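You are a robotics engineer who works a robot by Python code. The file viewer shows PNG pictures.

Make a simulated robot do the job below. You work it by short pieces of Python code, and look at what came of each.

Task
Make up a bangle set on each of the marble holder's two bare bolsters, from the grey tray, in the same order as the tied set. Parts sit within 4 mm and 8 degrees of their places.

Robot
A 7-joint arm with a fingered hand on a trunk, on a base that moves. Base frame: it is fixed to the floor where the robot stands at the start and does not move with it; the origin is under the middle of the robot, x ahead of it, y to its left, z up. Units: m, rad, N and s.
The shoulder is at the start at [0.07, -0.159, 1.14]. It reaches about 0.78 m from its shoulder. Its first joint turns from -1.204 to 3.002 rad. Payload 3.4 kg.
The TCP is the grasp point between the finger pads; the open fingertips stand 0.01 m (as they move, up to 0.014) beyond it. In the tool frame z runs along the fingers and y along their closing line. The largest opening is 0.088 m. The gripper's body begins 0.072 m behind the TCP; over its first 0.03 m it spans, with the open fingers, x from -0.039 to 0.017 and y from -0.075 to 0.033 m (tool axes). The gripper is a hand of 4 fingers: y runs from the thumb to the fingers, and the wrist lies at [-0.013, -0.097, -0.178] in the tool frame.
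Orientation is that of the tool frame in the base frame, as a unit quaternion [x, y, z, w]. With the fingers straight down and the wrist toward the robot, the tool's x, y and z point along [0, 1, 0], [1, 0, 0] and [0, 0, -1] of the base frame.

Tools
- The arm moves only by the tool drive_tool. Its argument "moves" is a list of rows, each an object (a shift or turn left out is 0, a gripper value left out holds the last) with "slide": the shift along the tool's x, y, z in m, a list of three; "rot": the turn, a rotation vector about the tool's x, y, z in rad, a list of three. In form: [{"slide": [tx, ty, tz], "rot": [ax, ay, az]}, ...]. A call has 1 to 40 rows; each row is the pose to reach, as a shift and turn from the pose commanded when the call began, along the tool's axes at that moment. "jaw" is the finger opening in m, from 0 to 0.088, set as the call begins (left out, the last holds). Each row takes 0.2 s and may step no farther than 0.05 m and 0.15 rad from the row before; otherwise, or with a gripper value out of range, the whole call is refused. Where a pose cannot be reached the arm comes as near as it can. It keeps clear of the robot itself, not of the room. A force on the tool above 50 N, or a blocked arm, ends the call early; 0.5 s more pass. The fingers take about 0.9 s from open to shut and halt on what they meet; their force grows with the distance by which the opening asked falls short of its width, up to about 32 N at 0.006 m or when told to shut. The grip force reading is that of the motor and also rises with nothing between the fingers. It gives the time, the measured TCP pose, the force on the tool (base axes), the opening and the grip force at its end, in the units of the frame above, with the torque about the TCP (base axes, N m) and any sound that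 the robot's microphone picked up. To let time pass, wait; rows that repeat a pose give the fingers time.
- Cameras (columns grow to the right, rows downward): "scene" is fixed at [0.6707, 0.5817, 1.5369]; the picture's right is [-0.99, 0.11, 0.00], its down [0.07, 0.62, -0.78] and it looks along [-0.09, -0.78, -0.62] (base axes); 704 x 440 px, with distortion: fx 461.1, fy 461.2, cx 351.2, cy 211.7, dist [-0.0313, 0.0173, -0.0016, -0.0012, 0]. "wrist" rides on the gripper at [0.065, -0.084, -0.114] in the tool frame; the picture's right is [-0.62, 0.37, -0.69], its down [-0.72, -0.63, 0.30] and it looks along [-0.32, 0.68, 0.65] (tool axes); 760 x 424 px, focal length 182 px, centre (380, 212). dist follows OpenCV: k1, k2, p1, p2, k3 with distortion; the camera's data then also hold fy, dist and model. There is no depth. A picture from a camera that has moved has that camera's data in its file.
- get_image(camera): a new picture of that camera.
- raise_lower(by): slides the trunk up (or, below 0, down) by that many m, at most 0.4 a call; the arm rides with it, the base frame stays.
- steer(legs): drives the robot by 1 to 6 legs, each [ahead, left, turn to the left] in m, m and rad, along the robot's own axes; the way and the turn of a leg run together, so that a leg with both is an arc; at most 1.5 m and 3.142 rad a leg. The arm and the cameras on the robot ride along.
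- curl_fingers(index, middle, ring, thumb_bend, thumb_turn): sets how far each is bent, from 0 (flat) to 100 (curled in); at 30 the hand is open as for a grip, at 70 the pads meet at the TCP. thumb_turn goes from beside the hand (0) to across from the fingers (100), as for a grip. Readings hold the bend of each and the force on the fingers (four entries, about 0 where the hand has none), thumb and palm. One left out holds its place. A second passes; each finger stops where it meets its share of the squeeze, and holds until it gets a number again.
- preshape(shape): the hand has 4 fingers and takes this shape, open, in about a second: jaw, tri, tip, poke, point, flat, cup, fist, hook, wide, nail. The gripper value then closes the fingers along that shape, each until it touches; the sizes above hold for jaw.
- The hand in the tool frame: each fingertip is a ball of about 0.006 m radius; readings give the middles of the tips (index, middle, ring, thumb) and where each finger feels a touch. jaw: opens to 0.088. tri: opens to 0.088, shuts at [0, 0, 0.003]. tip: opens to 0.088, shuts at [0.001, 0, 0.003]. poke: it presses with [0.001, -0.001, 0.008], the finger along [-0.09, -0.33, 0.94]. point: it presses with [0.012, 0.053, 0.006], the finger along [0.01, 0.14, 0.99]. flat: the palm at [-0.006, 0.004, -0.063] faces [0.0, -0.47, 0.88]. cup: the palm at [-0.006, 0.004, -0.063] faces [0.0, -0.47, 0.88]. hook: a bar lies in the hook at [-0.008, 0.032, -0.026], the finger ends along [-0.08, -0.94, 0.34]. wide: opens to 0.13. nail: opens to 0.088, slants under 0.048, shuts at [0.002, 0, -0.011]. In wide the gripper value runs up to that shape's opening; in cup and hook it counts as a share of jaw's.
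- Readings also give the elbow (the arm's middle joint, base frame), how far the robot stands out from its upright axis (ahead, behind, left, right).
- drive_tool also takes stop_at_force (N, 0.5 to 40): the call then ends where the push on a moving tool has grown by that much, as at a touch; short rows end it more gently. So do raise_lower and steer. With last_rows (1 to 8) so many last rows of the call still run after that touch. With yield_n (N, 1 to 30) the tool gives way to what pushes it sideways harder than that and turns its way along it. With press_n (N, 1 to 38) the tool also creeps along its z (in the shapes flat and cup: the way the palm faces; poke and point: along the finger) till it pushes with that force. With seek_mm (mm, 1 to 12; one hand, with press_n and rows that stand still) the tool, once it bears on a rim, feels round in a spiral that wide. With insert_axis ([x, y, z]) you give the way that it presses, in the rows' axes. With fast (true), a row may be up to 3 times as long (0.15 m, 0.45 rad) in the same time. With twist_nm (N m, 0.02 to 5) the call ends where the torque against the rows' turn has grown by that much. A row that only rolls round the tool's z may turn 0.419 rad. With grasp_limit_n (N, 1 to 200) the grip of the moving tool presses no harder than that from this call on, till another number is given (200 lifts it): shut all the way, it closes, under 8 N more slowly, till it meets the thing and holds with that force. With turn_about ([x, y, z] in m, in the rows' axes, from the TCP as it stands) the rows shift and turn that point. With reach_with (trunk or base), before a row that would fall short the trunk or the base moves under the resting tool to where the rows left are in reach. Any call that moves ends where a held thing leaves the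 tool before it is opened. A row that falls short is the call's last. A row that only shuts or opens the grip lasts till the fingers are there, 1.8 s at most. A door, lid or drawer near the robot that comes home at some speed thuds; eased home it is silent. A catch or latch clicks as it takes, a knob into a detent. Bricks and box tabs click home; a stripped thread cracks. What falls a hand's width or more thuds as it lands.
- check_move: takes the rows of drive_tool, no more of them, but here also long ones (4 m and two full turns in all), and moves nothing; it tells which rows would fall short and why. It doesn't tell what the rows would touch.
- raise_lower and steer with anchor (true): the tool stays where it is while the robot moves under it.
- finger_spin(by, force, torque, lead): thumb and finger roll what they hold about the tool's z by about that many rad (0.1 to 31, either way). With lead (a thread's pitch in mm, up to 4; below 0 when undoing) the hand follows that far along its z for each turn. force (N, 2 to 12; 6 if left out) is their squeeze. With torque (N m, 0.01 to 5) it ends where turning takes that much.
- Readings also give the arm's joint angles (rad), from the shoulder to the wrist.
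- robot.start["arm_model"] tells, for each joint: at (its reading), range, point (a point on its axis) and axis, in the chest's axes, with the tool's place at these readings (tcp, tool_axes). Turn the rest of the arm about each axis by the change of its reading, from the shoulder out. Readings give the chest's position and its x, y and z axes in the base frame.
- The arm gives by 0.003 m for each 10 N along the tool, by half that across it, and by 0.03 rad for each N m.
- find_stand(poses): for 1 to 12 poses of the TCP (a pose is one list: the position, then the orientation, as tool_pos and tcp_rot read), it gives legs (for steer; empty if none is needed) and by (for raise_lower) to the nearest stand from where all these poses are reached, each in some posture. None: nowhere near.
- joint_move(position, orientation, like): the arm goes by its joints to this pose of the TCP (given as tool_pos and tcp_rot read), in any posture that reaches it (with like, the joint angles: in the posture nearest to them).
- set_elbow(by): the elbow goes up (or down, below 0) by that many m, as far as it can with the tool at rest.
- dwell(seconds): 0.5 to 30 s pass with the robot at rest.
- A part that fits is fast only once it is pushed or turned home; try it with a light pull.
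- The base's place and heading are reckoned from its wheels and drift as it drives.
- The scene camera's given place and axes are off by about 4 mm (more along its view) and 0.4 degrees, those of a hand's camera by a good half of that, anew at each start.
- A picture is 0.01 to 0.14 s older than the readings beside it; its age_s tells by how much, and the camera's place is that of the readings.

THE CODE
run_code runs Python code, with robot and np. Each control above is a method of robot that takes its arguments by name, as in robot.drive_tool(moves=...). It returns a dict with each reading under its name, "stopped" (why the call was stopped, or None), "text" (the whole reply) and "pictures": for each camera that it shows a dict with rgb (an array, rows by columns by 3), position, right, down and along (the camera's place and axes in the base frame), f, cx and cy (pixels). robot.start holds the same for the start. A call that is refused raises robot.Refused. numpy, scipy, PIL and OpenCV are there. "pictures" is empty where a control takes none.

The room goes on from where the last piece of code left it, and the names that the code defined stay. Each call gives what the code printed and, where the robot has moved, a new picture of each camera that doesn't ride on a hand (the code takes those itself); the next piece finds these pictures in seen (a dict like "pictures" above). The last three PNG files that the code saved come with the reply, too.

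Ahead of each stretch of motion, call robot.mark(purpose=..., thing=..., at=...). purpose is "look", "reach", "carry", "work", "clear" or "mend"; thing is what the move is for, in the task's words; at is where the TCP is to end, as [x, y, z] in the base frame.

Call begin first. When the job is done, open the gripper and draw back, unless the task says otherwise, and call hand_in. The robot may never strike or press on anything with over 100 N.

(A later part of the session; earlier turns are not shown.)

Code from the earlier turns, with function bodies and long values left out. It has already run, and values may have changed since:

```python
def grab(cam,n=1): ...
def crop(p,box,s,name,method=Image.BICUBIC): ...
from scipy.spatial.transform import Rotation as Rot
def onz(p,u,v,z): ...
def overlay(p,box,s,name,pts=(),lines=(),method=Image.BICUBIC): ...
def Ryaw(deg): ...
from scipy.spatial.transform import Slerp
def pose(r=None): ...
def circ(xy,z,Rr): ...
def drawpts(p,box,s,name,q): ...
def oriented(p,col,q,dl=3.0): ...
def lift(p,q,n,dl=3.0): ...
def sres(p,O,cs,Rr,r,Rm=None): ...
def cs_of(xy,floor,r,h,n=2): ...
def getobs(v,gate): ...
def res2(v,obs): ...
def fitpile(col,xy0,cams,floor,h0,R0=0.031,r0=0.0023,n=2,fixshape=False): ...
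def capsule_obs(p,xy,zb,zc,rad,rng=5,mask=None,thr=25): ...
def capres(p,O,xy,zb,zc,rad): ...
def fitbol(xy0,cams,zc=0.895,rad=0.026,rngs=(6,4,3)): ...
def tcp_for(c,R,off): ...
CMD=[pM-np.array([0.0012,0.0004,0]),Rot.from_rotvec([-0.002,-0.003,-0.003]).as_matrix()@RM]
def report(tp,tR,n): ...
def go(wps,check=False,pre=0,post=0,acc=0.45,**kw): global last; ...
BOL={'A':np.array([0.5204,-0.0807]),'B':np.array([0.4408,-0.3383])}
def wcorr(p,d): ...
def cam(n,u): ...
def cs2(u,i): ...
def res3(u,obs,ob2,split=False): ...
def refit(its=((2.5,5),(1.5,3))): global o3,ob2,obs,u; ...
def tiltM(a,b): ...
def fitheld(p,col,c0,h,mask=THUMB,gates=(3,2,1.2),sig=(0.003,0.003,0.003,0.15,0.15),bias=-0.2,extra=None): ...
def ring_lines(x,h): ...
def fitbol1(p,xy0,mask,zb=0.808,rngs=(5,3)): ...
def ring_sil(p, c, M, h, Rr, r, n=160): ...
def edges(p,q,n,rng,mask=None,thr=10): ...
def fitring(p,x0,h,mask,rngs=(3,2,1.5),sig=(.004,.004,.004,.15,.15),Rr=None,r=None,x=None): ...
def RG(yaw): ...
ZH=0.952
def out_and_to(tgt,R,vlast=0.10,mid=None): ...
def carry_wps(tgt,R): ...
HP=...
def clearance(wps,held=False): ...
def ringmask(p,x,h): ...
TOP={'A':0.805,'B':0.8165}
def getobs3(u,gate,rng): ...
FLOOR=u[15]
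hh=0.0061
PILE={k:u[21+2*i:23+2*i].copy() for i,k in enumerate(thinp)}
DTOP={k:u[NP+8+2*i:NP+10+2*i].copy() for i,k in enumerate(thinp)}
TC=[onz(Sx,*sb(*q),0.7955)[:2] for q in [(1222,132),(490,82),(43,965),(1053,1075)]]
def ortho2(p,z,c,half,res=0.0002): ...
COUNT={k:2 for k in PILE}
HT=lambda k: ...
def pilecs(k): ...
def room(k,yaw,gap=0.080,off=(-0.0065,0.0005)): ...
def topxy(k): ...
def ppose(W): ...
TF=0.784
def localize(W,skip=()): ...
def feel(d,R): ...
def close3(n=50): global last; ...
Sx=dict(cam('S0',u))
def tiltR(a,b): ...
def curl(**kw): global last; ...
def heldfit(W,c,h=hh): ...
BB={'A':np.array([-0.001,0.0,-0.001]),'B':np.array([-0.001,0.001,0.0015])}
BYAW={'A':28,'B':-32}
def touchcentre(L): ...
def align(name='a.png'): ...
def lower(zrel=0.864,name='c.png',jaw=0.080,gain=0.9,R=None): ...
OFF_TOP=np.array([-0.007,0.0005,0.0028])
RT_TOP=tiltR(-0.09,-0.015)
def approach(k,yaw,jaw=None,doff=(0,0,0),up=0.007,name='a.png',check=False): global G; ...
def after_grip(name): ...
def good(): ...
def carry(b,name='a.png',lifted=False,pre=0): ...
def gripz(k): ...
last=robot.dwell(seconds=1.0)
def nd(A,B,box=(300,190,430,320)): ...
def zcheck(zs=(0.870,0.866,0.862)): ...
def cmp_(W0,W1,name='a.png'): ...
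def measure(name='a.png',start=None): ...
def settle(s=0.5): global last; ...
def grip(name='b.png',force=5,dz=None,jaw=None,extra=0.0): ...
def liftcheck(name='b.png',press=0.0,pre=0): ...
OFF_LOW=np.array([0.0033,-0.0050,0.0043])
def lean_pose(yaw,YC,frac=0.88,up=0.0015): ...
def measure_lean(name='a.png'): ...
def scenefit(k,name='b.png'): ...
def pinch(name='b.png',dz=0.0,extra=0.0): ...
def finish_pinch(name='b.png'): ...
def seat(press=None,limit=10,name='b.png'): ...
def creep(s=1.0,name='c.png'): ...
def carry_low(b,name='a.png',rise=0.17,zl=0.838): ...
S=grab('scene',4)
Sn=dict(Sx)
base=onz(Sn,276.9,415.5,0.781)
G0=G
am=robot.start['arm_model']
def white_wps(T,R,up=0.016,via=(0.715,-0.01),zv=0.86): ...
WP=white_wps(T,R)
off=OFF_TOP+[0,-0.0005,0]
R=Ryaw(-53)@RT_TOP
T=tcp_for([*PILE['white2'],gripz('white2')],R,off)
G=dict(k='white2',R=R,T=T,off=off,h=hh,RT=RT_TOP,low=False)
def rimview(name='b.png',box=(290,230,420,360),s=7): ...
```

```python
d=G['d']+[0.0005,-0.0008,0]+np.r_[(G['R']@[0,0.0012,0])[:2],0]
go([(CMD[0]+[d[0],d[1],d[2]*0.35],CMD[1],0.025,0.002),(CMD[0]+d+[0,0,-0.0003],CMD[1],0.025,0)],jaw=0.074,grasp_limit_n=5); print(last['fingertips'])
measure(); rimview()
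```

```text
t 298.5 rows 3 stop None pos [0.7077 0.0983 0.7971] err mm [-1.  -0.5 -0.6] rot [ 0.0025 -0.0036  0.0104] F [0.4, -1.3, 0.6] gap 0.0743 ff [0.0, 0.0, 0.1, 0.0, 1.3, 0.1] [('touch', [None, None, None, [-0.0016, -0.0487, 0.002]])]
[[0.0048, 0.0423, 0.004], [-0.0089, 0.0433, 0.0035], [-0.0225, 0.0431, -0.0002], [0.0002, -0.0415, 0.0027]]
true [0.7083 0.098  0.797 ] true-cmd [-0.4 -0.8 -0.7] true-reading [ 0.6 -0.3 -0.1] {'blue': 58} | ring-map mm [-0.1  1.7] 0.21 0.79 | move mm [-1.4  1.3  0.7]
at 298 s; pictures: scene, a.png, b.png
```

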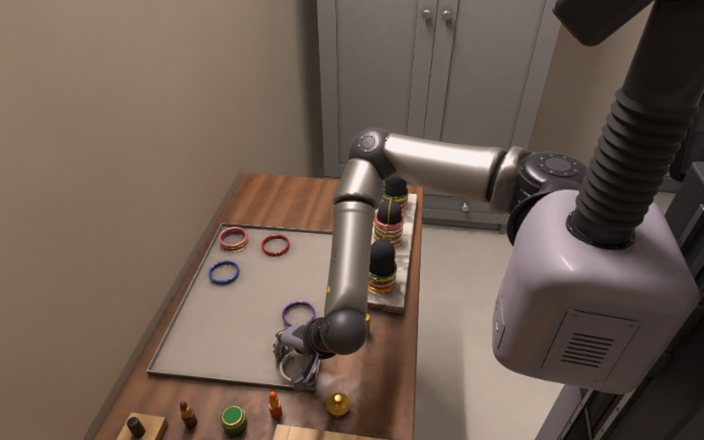

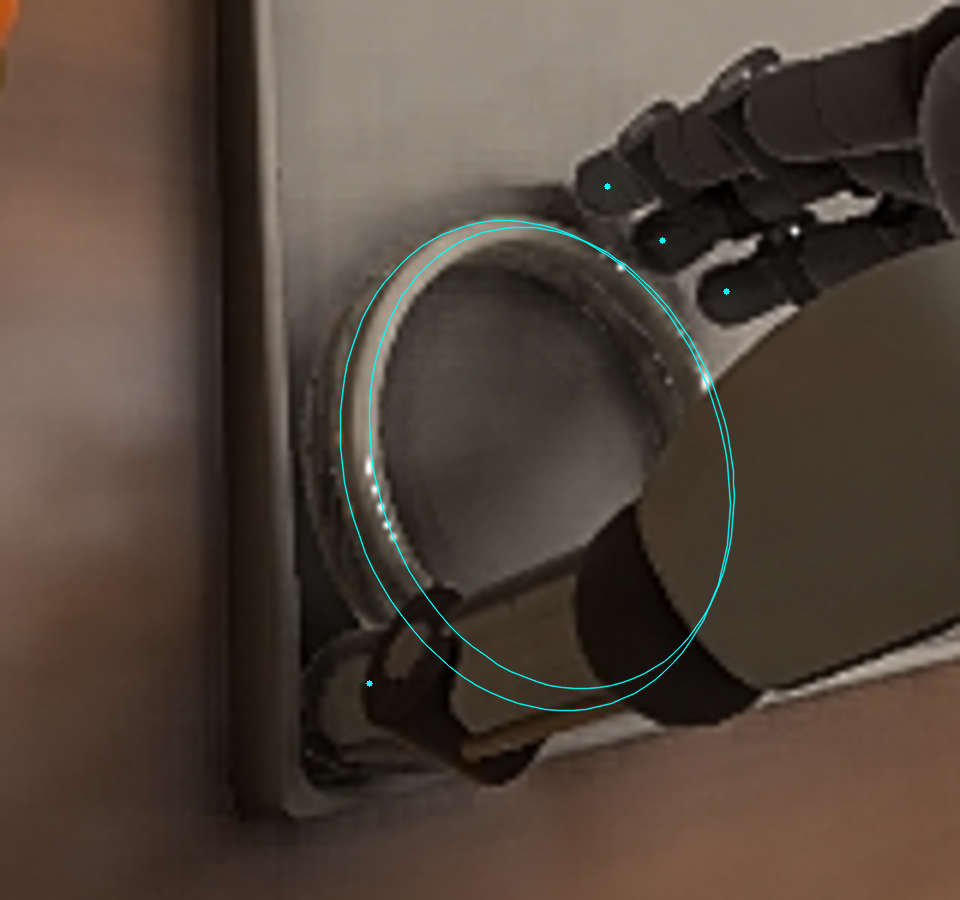

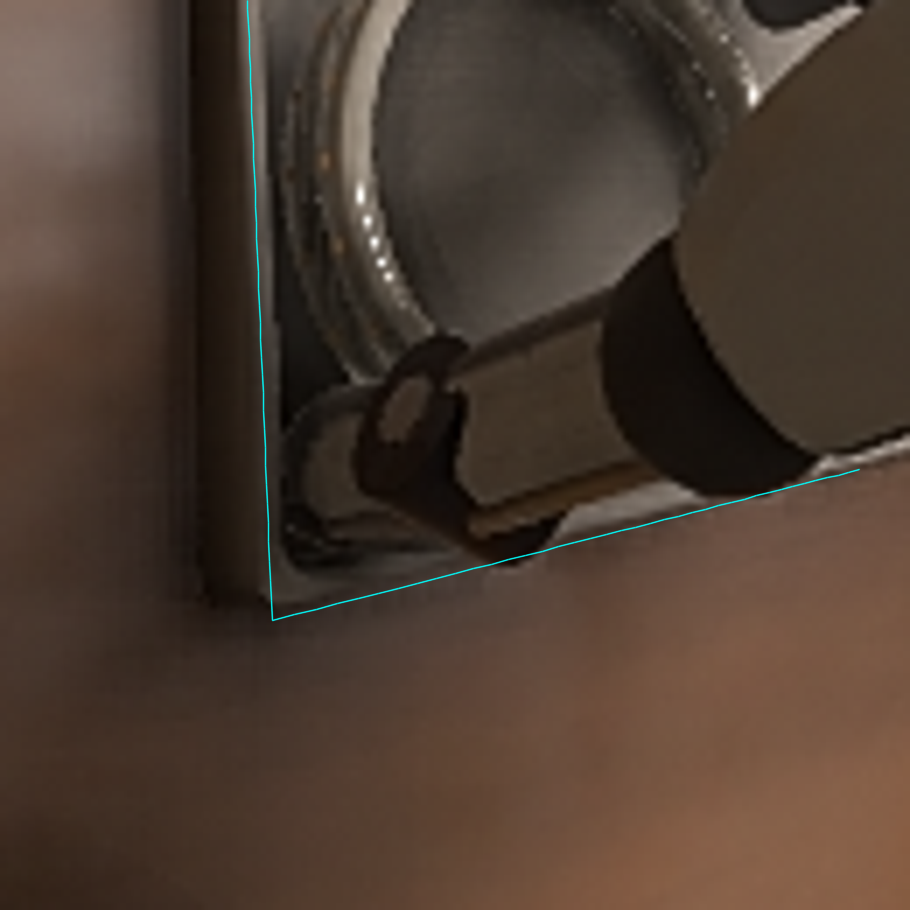

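```python
go([(CMD[0]+np.r_[(G['R']@[0,0.0012,0])[:2],0.0004],CMD[1],0.02,0)],post=5,jaw=0.0,grasp_limit_n=5); print(last['fingertips'],last['finger_force']); after_grip('b.png')
```

```text
t 300.3 rows 6 stop None pos [0.7091 0.0967 0.7977] err mm [-0.3 -1.2 -0.4] rot [ 0.0025 -0.0036  0.0104] F [0.7, -1.0, 0.2] gap 0.0623 ff [2.3, 0.6, 0.9, 0.1, 3.6, 0.1] [('mean force', [0.02, 0.03, -0.2]), ('touch', [[0.0039, 0.0309, 0.0027], [-0.0097, 0.0328, 0.0033], [-0.0224, 0.0304, 0.0002], [-0.0008, -0.0329, 0.0031]])]
[[0.0051, 0.0348, 0.0029], [-0.0085, 0.0375, 0.0033], [-0.0237, 0.0344, 0.0004], [0.0001, -0.0382, 0.0031]] 5.0
true [0.7083 0.0971 0.7979] tip centres above floor mm [12.  10.3 11.7 10.2] contact below centre mm [-0.0, 0.2, -0.3, 0.0] ring in tool [-0.0077 -0.0005  0.0022]
at 300 s; pictures: scene, b.png
```

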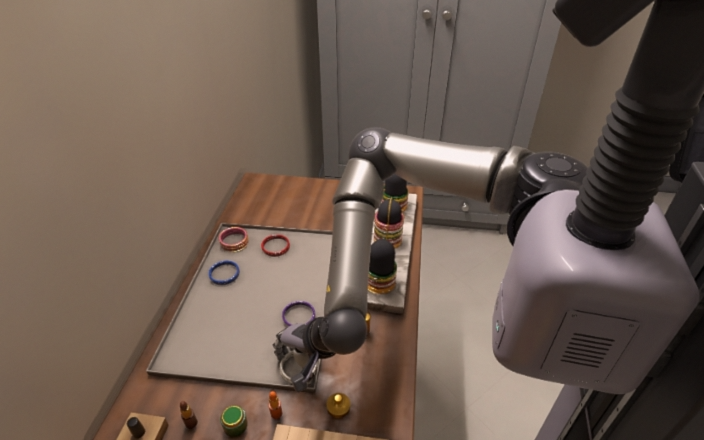

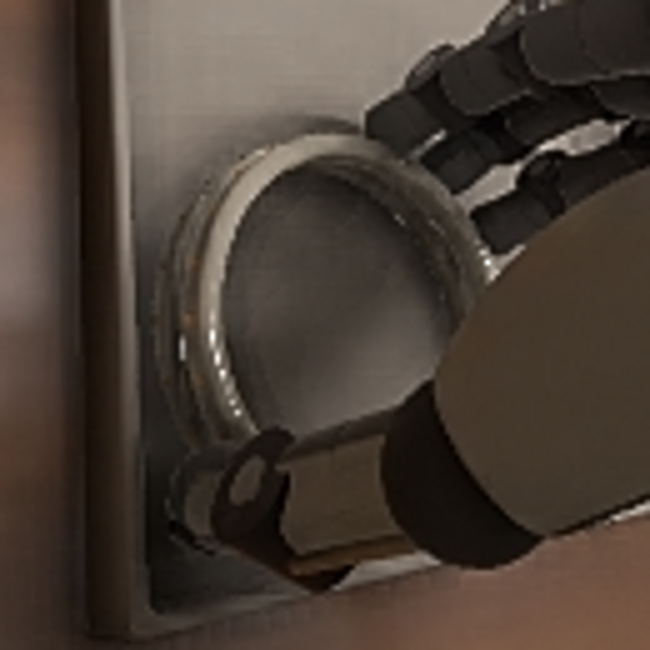

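```python
u=np.array([0.48,-0.877,0]); p0=CMD[0].copy()
robot.mark(purpose='carry',thing='white bangle, out of the tray corner',at=[float(a) for a in p0+0.03*u])
go([(p0+0.030*u,CMD[1],0.025,0)],stop_at_force=5); print(last['fingertips'])
W=grab('wrist',3); crop(W,(290,190,430,330),6,'b.png')
print([None if t is None else round(1000*(t[2]-f[2]),1) for t,f in zip(last['touch'],last['fingertips'])],touchcentre(last))
```

```text
t 302.2 rows 7 stop None pos [0.7221 0.0717 0.7978] err mm [-1.7  0.2 -0.3] rot [ 0.0025 -0.0036  0.0104] F [0.5, -0.4, -0.4] gap 0.0604 ff [2.1, 0.7, 1.1, 0.0, 4.0, 0.0] [('touch', [[0.0053, 0.0297, 0.0033], [-0.0102, 0.0331, 0.0034], [-0.0212, 0.03, 0.0002], [-0.0027, -0.0332, 0.0016]])]
[[0.0051, 0.0348, 0.0029], [-0.009, 0.0369, 0.0033], [-0.0237, 0.0344, 0.0004], [0.0003, -0.0364, 0.0011]]
[0.4, 0.1, -0.2, 0.5] [-0.008  -0.0003]
at 302 s; pictures: scene, b.png
```

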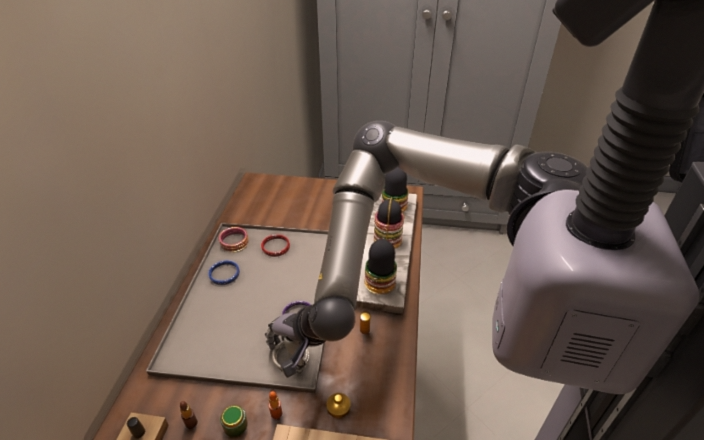

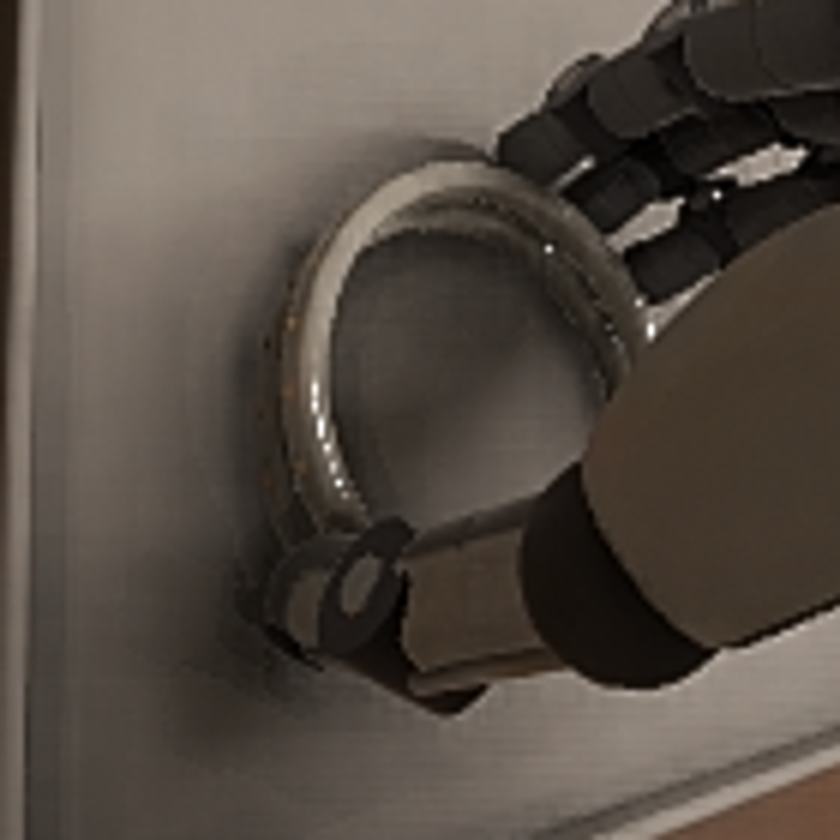

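```python
G['c']=np.array([-0.008,-0.0008,0.0025]); b='B'; G['b']=b
R=Ryaw(BYAW[b])@G['RT']; tgt=tcp_for([*BOL[b],0.919],R,G['c'])-BB[b]; p=CMD[0]; S_=Slerp([0,1],Rot.from_matrix([CMD[1],R]))
WP=[(p+[0,0,0.010],CMD[1],0.035,0.004),(p+[0,-0.004,0.032],CMD[1],0.12,0.02),([0.690,-0.06,0.885],S_(0.3).as_matrix(),0.22,0.05),([0.615,-0.195,ZH+0.004],S_(0.6).as_matrix(),0.24,0.05),([*tgt[:2],ZH],R,0.24,0.018),(tgt,R,0.08,0)]
print(clearance(WP,True),clearance(WP[:-1],True)); go(WP,check=True)
```

```text
{'A': 65, 'B': 4, 'M': 32} {'A': 65, 'B': 22, 'M': 32}
16 every row is in reach
fingertips at the last pose, as now bent (base frame): [[0.476, -0.347, 0.919], [0.471, -0.36, 0.918], [0.46, -0.37, 0.919], [0.412, -0.313, 0.918]]
at 302 s; pictures: scene
```

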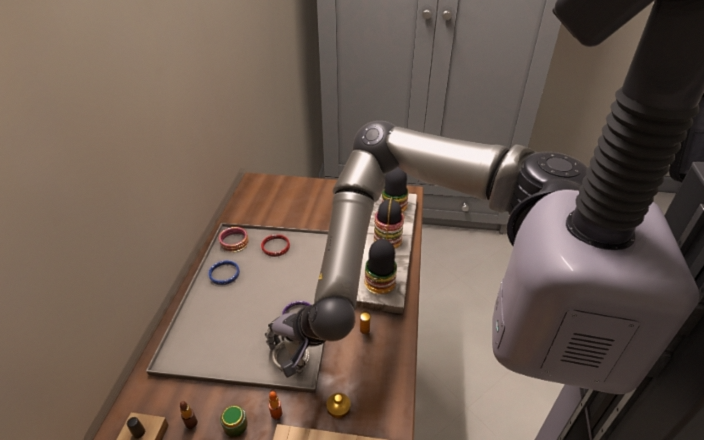

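```python
robot.mark(purpose='carry',thing='white bangle to the right bolster',at=[float(tgt[0]),float(tgt[1]),0.863])
go(WP)
if not last['stopped'] and max(last['finger forces'])>0.8:
    COUNT['white2']-=1; align('a.png'); zcheck()
```

```text
t 306.7 rows 16 stop None pos [ 0.4437 -0.333   0.9195] err mm [ 1.7 -3.6 -4.4] rot [-0.0004 -0.0006  0.0036] F [-0.4, -0.6, 0.5] gap 0.0625 ff [2.3, 0.7, 1.3, 0.0, 3.9, 0.1] [('touch', [[0.0042, 0.0307, 0.0034], [-0.0103, 0.0336, 0.0029], [-0.0221, 0.0307, 0.0003], [-0.0023, -0.033, 0.0028]])]
ring tool [-0.0089 -0.0024  0.0013] tilt [ 0.03 -0.03] touch c [-0.0084  0.0002] fit 0.19 0.92 | bolster [ 0.4375 -0.34    0.8918] 16 | bolster-ring mm [0.6 0.1] bias [ 2.3 -2.1 -4. ]
0.87 {'A': 170, 'B': 10, 'M': 80}
0.866 {'A': 168, 'B': 8, 'M': 77}
0.862 {'A': 166, 'B': 5, 'M': 74}
at 307 s; pictures: scene, a.png
```

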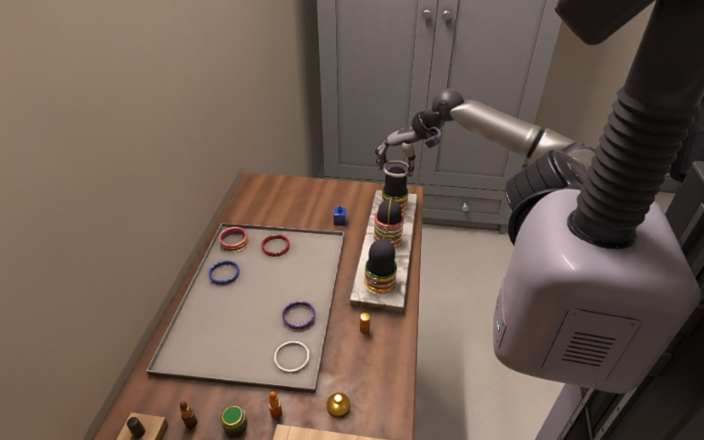

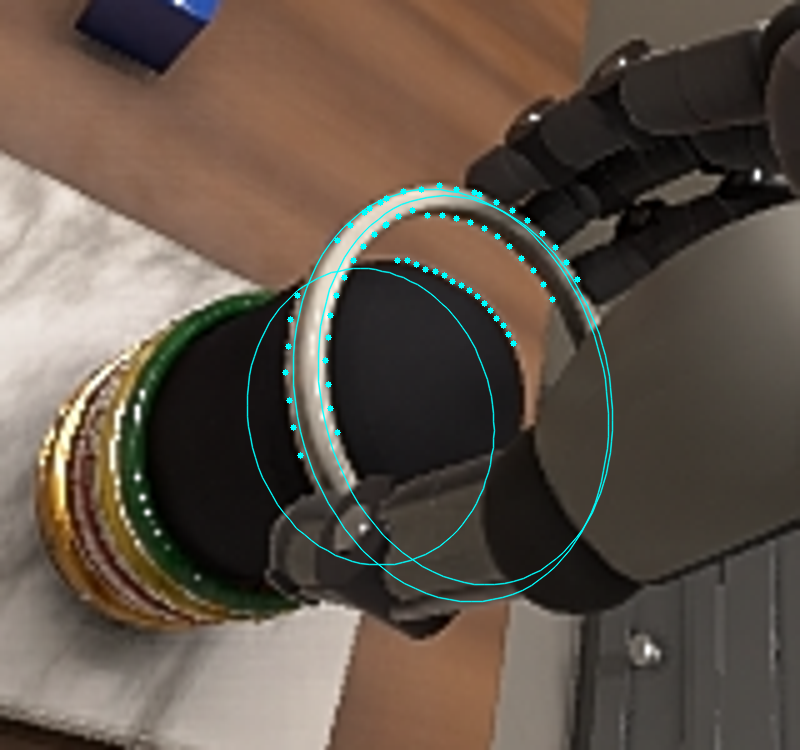

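```python
G['dal']=np.array([-0.0004,0.0006]); G['zb']=-0.0035
print(lower(0.863,jaw=0.080,gain=0.9)); print(TOP)
PILE['white2']=np.array([0.7135,0.0705]); DTOP['white2']=np.zeros(2); xy=scenefit('white2')
S=grab('scene',4); crop(S,(255,295,335,395),9,'a.png')
```

```text
t 308.6 rows 6 stop None pos [ 0.4436 -0.3316  0.8632] err mm [ 2.  -2.7 -3.3] rot [-0.0011 -0.0034  0.0045] F [0.0, -0.6, -0.7] gap 0.0625 ff [2.1, 0.7, 1.3, 0.0, 3.9, 0.0] [('touch', [[0.0041, 0.0308, 0.0029], [-0.0103, 0.0329, 0.0023], [-0.0219, 0.0306, -0.0001], [-0.0019, -0.0333, 0.0032]])]
low: bolster-ring mm [0.7 0.6] 0 z 0.8634
t 309.7 rows 1 stop None pos [ 0.4435 -0.3316  0.8632] err mm [ 1.9 -2.7 -3.3] rot [-0.0011 -0.0034  0.0045] F [0.5, -1.5, 0.2] gap 0.0806 ff [0.0, 0.0, 0.1, 0.0, 0.0, 0.0] [('mean force', [0.03, -0.06, -0.26])]
True
{'A': 0.8531, 'B': 0.8592}
white2 [0.7133 0.0719] vs map mm [-0.2  1.4] 0.4 0.67
at 310 s; pictures: scene, c.png, a.png
```

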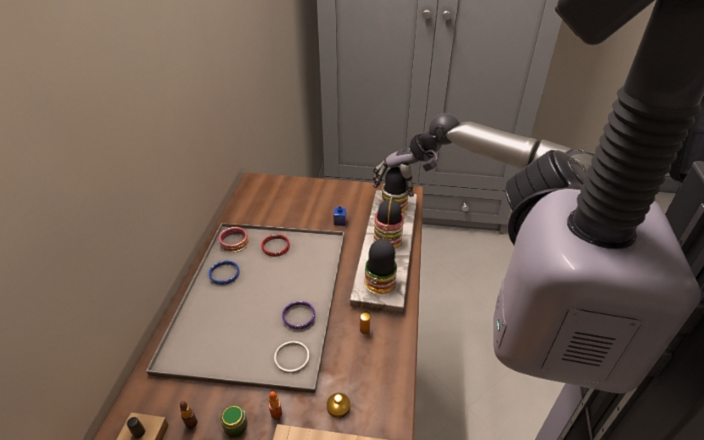

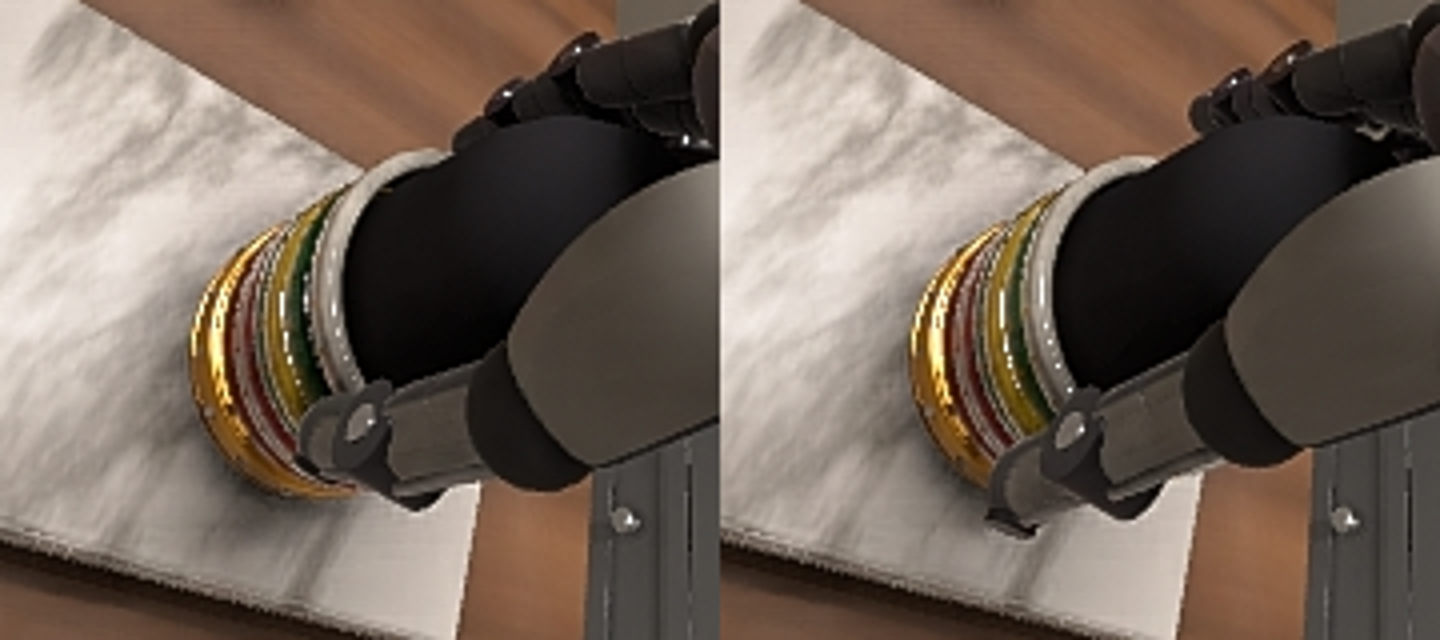

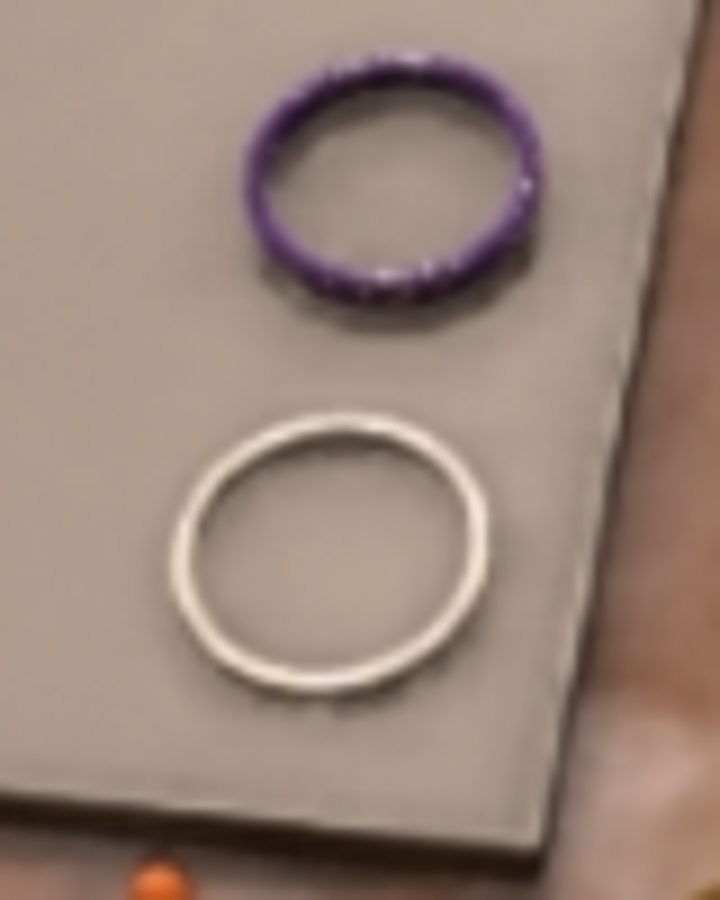

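```python
PILE['white2']=np.array([0.7135,0.0705]); RT_LOW=tiltR(0.10,-0.064)
for y in (-60,-50,-40,20,30,40): print(y,room('white2',y,0.080,OFF_LOW[:2]))
def w2(T,R,up=0.007):
    p=CMD[0]; S=Slerp([0,1],Rot.from_matrix([CMD[1],R]))
    return [([*p[:2],ZH+.004],CMD[1],0.16,0.018),([0.615,-0.195,ZH+.004],S(0.35).as_matrix(),0.24,0.05),([0.70,-0.03,0.885],S(0.8).as_matrix(),0.24,0.05),(T+[0,-0.004,up+0.028],R,0.18,0.015),(T+[0,0,up],R,0.07,0)]
for y in (-50,28):
    R=Ryaw(y)@RT_LOW; T=tcp_for([*PILE['white2'],gripz('white2')],R,OFF_LOW); WP=w2(T,R); print(y,clearance(WP),'camera',T+R@[0.065,-0.084,-0.114]); go(WP+[(T,R,0.03,0)],check=True)
```

```text
-60 [30 17  5 17]
-50 [39 25 11 13]
-40 [48 34 19  9]
20 [24 36 48 15]
30 [18 28 38 20]
40 [12 20 29 26]
-50 {'A': 64, 'B': 10, 'M': 32} camera [0.714  0.1834 0.8979]
19 every row is in reach
fingertips at the last pose, as now bent (base frame): [[0.747, 0.032, 0.795], [0.736, 0.024, 0.796], [0.726, 0.014, 0.801], [0.683, 0.099, 0.79]]
28 {'A': 64, 'B': 10, 'M': 34} camera [0.6032 0.0944 0.8979]
19 every row is in reach
fingertips at the last pose, as now bent (base frame): [[0.756, 0.095, 0.795], [0.762, 0.083, 0.796], [0.769, 0.071, 0.801], [0.678, 0.047, 0.79]]
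at 310 s; pictures: scene
```

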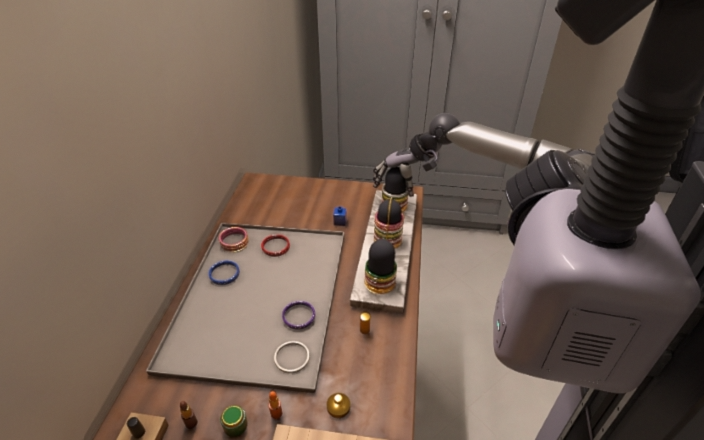

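```python
BIAS=np.array([-0.0005,-0.0015,-0.0005])
R=Ryaw(28)@RT_LOW; T=tcp_for([*PILE['white2'],gripz('white2')],R,OFF_LOW)
G=dict(k='white2',R=R,T=T,off=OFF_LOW.copy(),h=hh,RT=RT_LOW,low=True)
robot.mark(purpose='reach',thing='white bangle on the grey tray',at=[float(a) for a in T])
go(w2(T-BIAS,R,up=0.008)); measure(); print(last['fingertips'],last['bend'],last['elbow'])
```

```text
t 314.5 rows 18 stop None pos [0.7205 0.0697 0.8041] err mm [ 1.  -2.  -0.9] rot [ 0.0017 -0.0056  0.0053] F [0.3, 0.0, -0.4] gap 0.0805 ff [0.1, 0.1, 0.0, 0.0, 0.0, 0.0] []
true [0.7199 0.0696 0.8053] true-cmd [ 0.4 -2.1  0.3] true-reading [-0.6 -0.1  1.2] {'blue': 110, 'purple': 226} | ring-map mm [-1.3 -3.1] 0.15 0.94 | move mm [-2.2 -2.5 -8.8]
[[0.0053, 0.0462, 0.0043], [-0.0087, 0.0457, 0.0041], [-0.0232, 0.0456, 0.0002], [0.0, -0.0462, 0.003]] [33.0, 34.0, 34.0, 33.0, 98.0] [0.4506, -0.1593, 1.129]
at 314 s; pictures: scene, a.png
```

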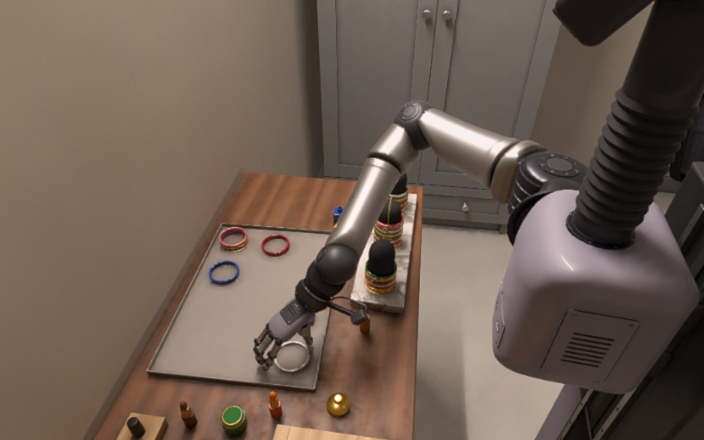

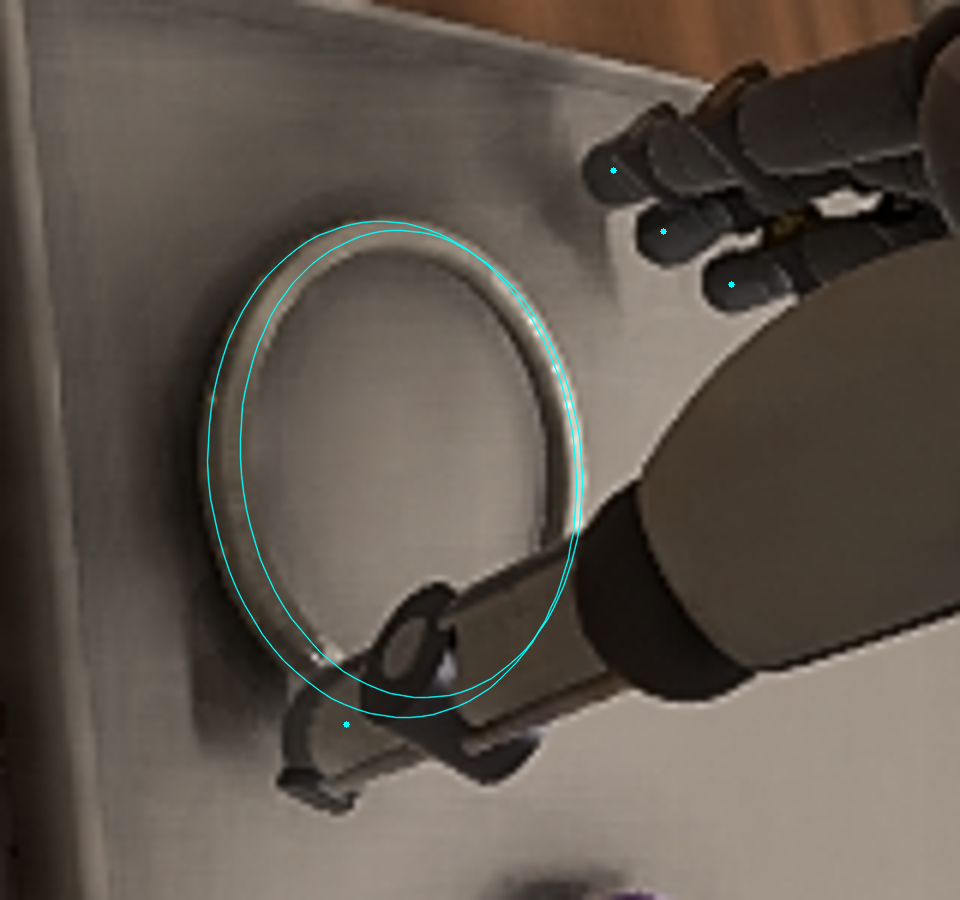

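```python
def finish_pinch(name='b.png'):
    ff=last['finger forces']
    if 0.25<ff[0]<1.1 and ff[4]>0.25: settle(0.5); ff=last['finger forces']
    if ff[0]<0.25:
        measure(start=G['xy']+(G['R']@[0,-0.003,0])[:2]); dn=ppose(G['W'])[1].T@[0,0,-1.]; hs=G['Pt'][2]-np.array(last['fingertips'])@dn-TF; print('tips above floor',(hs*1000).round(1))
        dz=0.0 if ff[4]>0.25 else -float(np.clip(min(hs[0],hs[3])-0.0068,0,0.0015))
        go([(CMD[0]+[0,0,dz-1e-5],CMD[1],0.02,0)],grasp_limit_n=30); print(last['fingertips'],last['bend'])
    if touchcentre(last) is None: crop(grab('wrist',3),(300,190,430,320),5,name); return False
    after_grip(name); return True
print(pinch(dz=0.0001))
```

```text
t 315.4 rows 3 stop None pos [0.7153 0.0692 0.7961] err mm [-2.   0.  -0.2] rot [ 0.0062 -0.006   0.0055] F [-0.2, 0.4, 0.2] gap 0.0805 ff [0.1, 0.0, 0.1, 0.0, 0.3, 0.0] [('touch', [None, None, None, [0.0012, -0.0475, 0.0092]])]
[[0.0053, 0.0462, 0.0043], [-0.0087, 0.0457, 0.0041], [-0.0232, 0.0456, 0.0002], [0.0, -0.0462, 0.003]]
t 316.6 rows 0 stop None pos [0.7153 0.0692 0.796 ] err mm [-2.   0.  -0.3] rot [ 0.0027 -0.0039  0.0053] F [-0.4, 0.6, 1.2] gap 0.0626 ff [0.5, 0.0, 0.1, 0.0, 1.0, 0.1] [('mean force', [0.19, 0.05, 0.8]), ('touch', [[0.0051, 0.0259, 0.0072], None, None, [0.0014, -0.0442, 0.0051]])]
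bend [43.0, 34.0, 34.0, 33.0, 98.0] tips [[0.0058, 0.0304, 0.0076], [-0.0087, 0.0457, 0.0041], [-0.0232, 0.0456, 0.0002], [0.0001, -0.0475, 0.0019]] motor 1.0
settled 317.1 [0.0, 0.0, 0.0, 0.1, 0.6, 0.1] [None, None, None, [0.0015, -0.0456, 0.0081]] [0.0065, 0.034, 0.0061] [0.0007, -0.0459, 0.0027]
true [0.7157 0.0679 0.7965] true-cmd [-1.5 -1.3  0.2] true-reading [ 0.6 -1.2  0.7] {'blue': 95, 'purple': 244} | ring-map mm [-4.  -4.8] 0.13 0.96 | move mm [-0.7 -2.5  0. ]
tips above floor [ 8.2 12.5 17.8  6.6]
t 317.4 rows 1 stop None pos [0.7152 0.069  0.7959] err mm [-2.1 -0.2 -0.4] rot [ 0.0017 -0.0056  0.0053] F [-0.8, -0.3, 1.2] gap 0.0653 ff [0.0, 0.0, 0.0, 0.0, 0.6, 0.1] [('mean force', [0.03, -0.4, 0.94]), ('touch', [None, None, None, [0.0009, -0.046, 0.0081]])]
[[0.0065, 0.034, 0.0061], [-0.0087, 0.0457, 0.0041], [-0.0232, 0.0456, 0.0002], [0.0007, -0.0459, 0.0027]] [41.0, 34.0, 34.0, 33.0, 98.0]
False
at 317 s; pictures: scene, a.png, b.png
```

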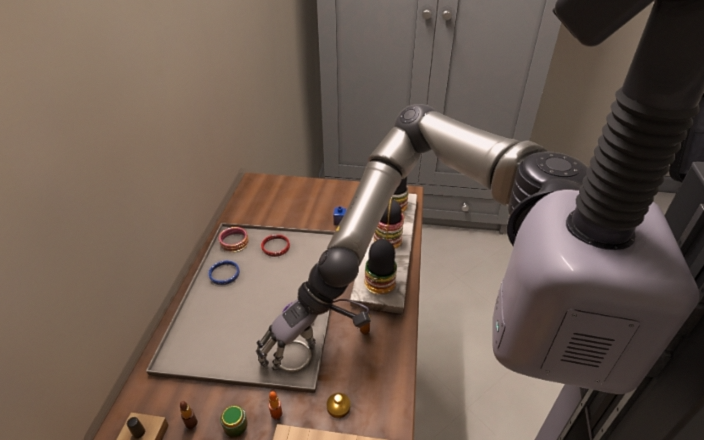

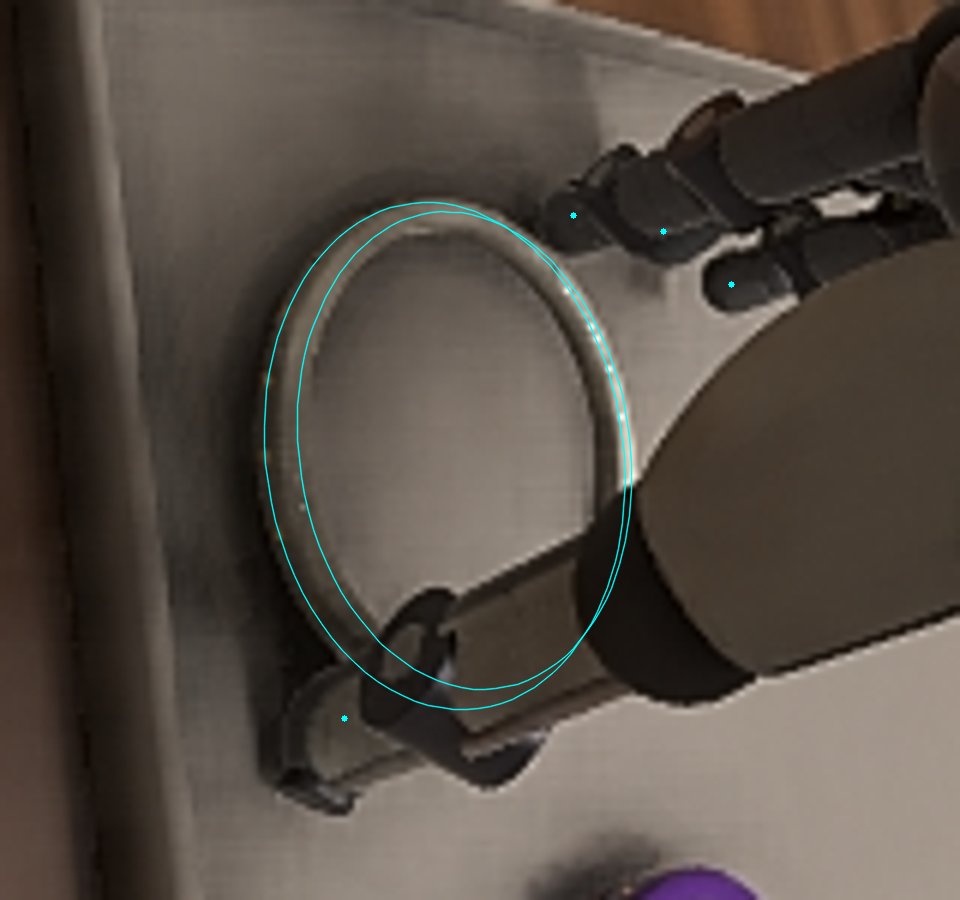

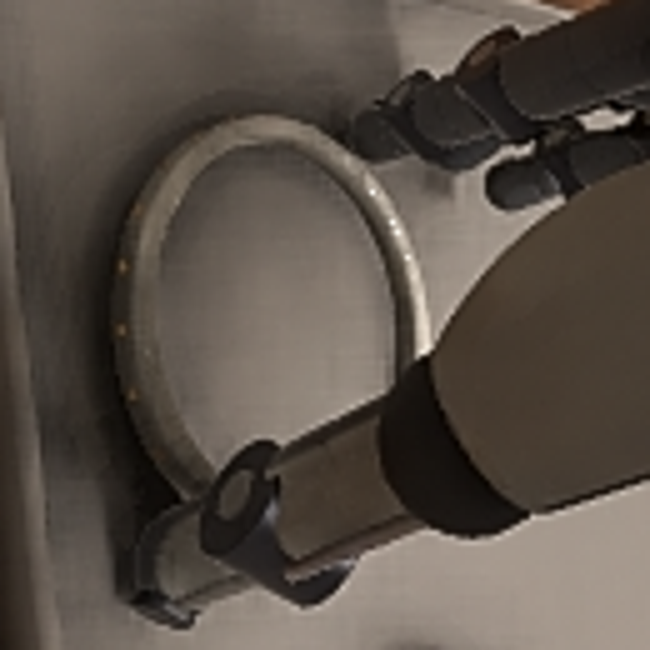

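```python
t_=np.array([0.0,-0.046,0.0025]); RTn=tiltR(0.10,-0.052); Rn=CMD[1]@G['RT'].T@RTn
pn=CMD[0]+CMD[1]@t_-Rn@t_+np.r_[(G['R']@[-0.0016,0,0])[:2],0.0003]
go([(pn,Rn,0.01,0)],post=2,grasp_limit_n=30); G['RT']=RTn; G['R']=Rn; print(last['fingertips'],last['bend'])
if touchcentre(last) is not None: after_grip('b.png')
else: crop(grab('wrist',3),(300,190,430,320),5,'b.png')
```

```text
t 318.4 rows 3 stop None pos [0.717  0.0672 0.7959] err mm [-1.1 -0.6 -0.2] rot [ 0.0008 -0.0075  0.0053] F [-0.1, 0.4, -0.1] gap 0.0652 ff [0.0, 0.0, 0.0, 0.0, 0.1, 0.0] [('mean force', [-0.12, 0.16, 0.52])]
[[0.0065, 0.034, 0.0061], [-0.0087, 0.0457, 0.0041], [-0.0232, 0.0456, 0.0002], [0.0007, -0.0459, 0.0027]] [41.0, 34.0, 34.0, 33.0, 97.0]
at 318 s; pictures: scene, b.png
```

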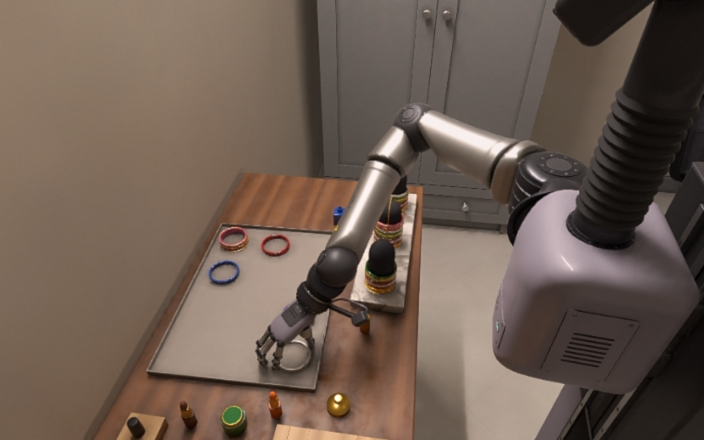

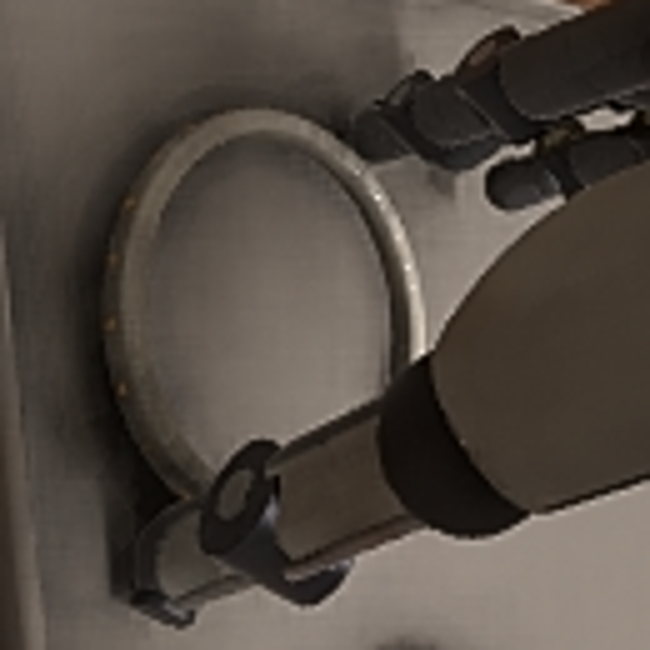

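```python
curl(index=50)
if last['finger forces'][0]<0.25: go([],pre=2); print(last['fingertips'],last['bend'])
if touchcentre(last) is not None: after_grip('b.png')
else: crop(grab('wrist',3),(300,190,430,320),5,'b.png')
```

```text
t 319.9 rows 0 stop None pos [0.717  0.0673 0.796 ] err mm [-1.1 -0.5 -0.1] rot [ 0.0008 -0.0075  0.0053] F [-0.4, 0.4, 0.0] gap 0.0706 ff [0.1, 0.1, 0.0, 0.1, 0.1, 0.0] [('mean force', [0.13, 0.1, 0.16])]
bend [39.0, 34.0, 34.0, 33.0, 97.0] tips [[0.006, 0.0394, 0.0054], [-0.0087, 0.0457, 0.0041], [-0.0232, 0.0456, 0.0002], [0.0007, -0.0459, 0.0027]] motor 0.4
t 321.0 rows 2 stop None pos [0.716  0.0676 0.797 ] err mm [-2.1 -0.2  0.9] rot [ 0.0036 -0.0069  0.0054] F [1.8, 0.0, 2.0] gap 0.0585 ff [1.9, 0.0, 0.0, 0.0, 0.9, 0.0] [('mean force', [0.15, 0.17, 0.37]), ('touch', [[0.0045, 0.025, 0.0067], None, None, [0.0021, -0.0423, 0.0031]])]
[[0.0038, 0.0257, 0.0025], [-0.0087, 0.0457, 0.0041], [-0.0232, 0.0456, 0.0002], [0.0004, -0.0469, 0.0016]] [52.0, 34.0, 34.0, 33.0, 97.0]
true [0.717  0.0669 0.797 ] tip centres above floor mm [11.6 12.4 17.7  8.6] contact below centre mm [4.3, None, None, 1.4] ring in tool [ 0.0036 -0.009   0.0073]
at 321 s; pictures: scene, b.png
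```

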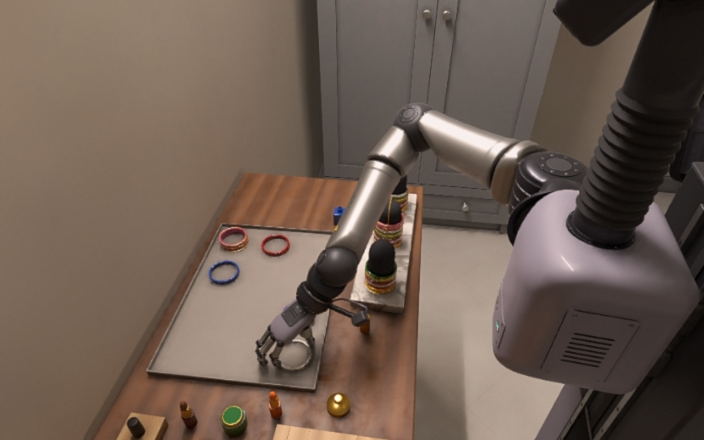

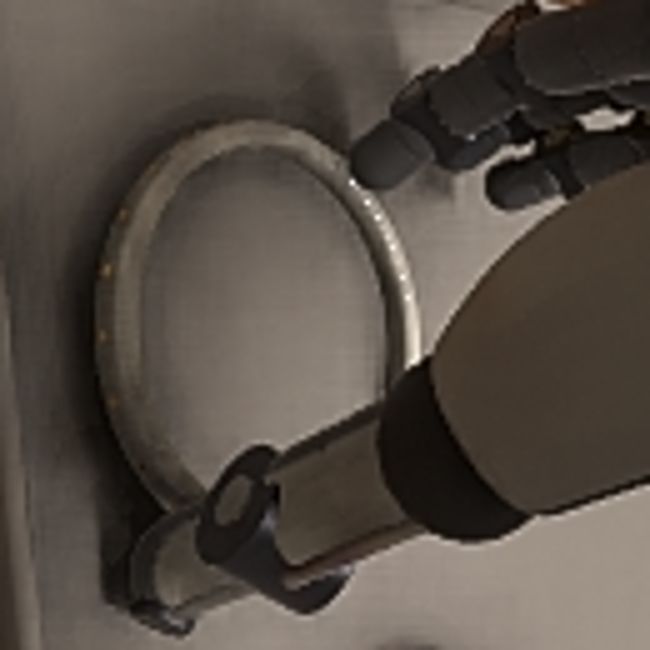

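```python
robot.mark(purpose='mend',thing='white bangle on the grey tray',at=[float(a) for a in pose()[0]])
curl(index=34)
measure(start=G['xy']); dn=ppose(G['W'])[1].T@[0,0,-1.]; print(dn,((G['Pt'][2]-np.array(last['fingertips'])@dn-TF)*1000).round(1))
print('ring in tool',ppose(G['W'])[1].T@(np.r_[G['xy'],FLOOR+hh/2]-G['Pt']))
```

```text
t 322.1 rows 0 stop None pos [0.7175 0.067  0.7954] err mm [-0.6 -0.8 -0.7] rot [ 0.0019 -0.0058  0.0053] F [-0.9, -0.1, -0.7] gap 0.0786 ff [0.0, 0.0, 0.0, 0.0, 0.0, 0.0] [('mean force', [0.01, 0.34, 0.59])]
bend [33.0, 34.0, 34.0, 34.0, 97.0] tips [[0.005, 0.0459, 0.0028], [-0.0087, 0.0457, 0.0041], [-0.0232, 0.0456, 0.0002], [-0.0002, -0.0477, 0.003]] motor 0.1
true [0.717  0.0666 0.7963] true-cmd [-1.  -1.1  0.3] true-reading [-0.5 -0.4  0.9] {'blue': 113, 'purple': 240} | ring-map mm [-4.2 -5.4] 0.12 0.98 | move mm [-2.2 -1.8  0.1]
[ 0.1021 -0.056   0.9932] [11.6 11.7 17.1  6.7]
ring in tool [ 0.003  -0.008   0.0068]
at 322 s; pictures: scene, a.png
```

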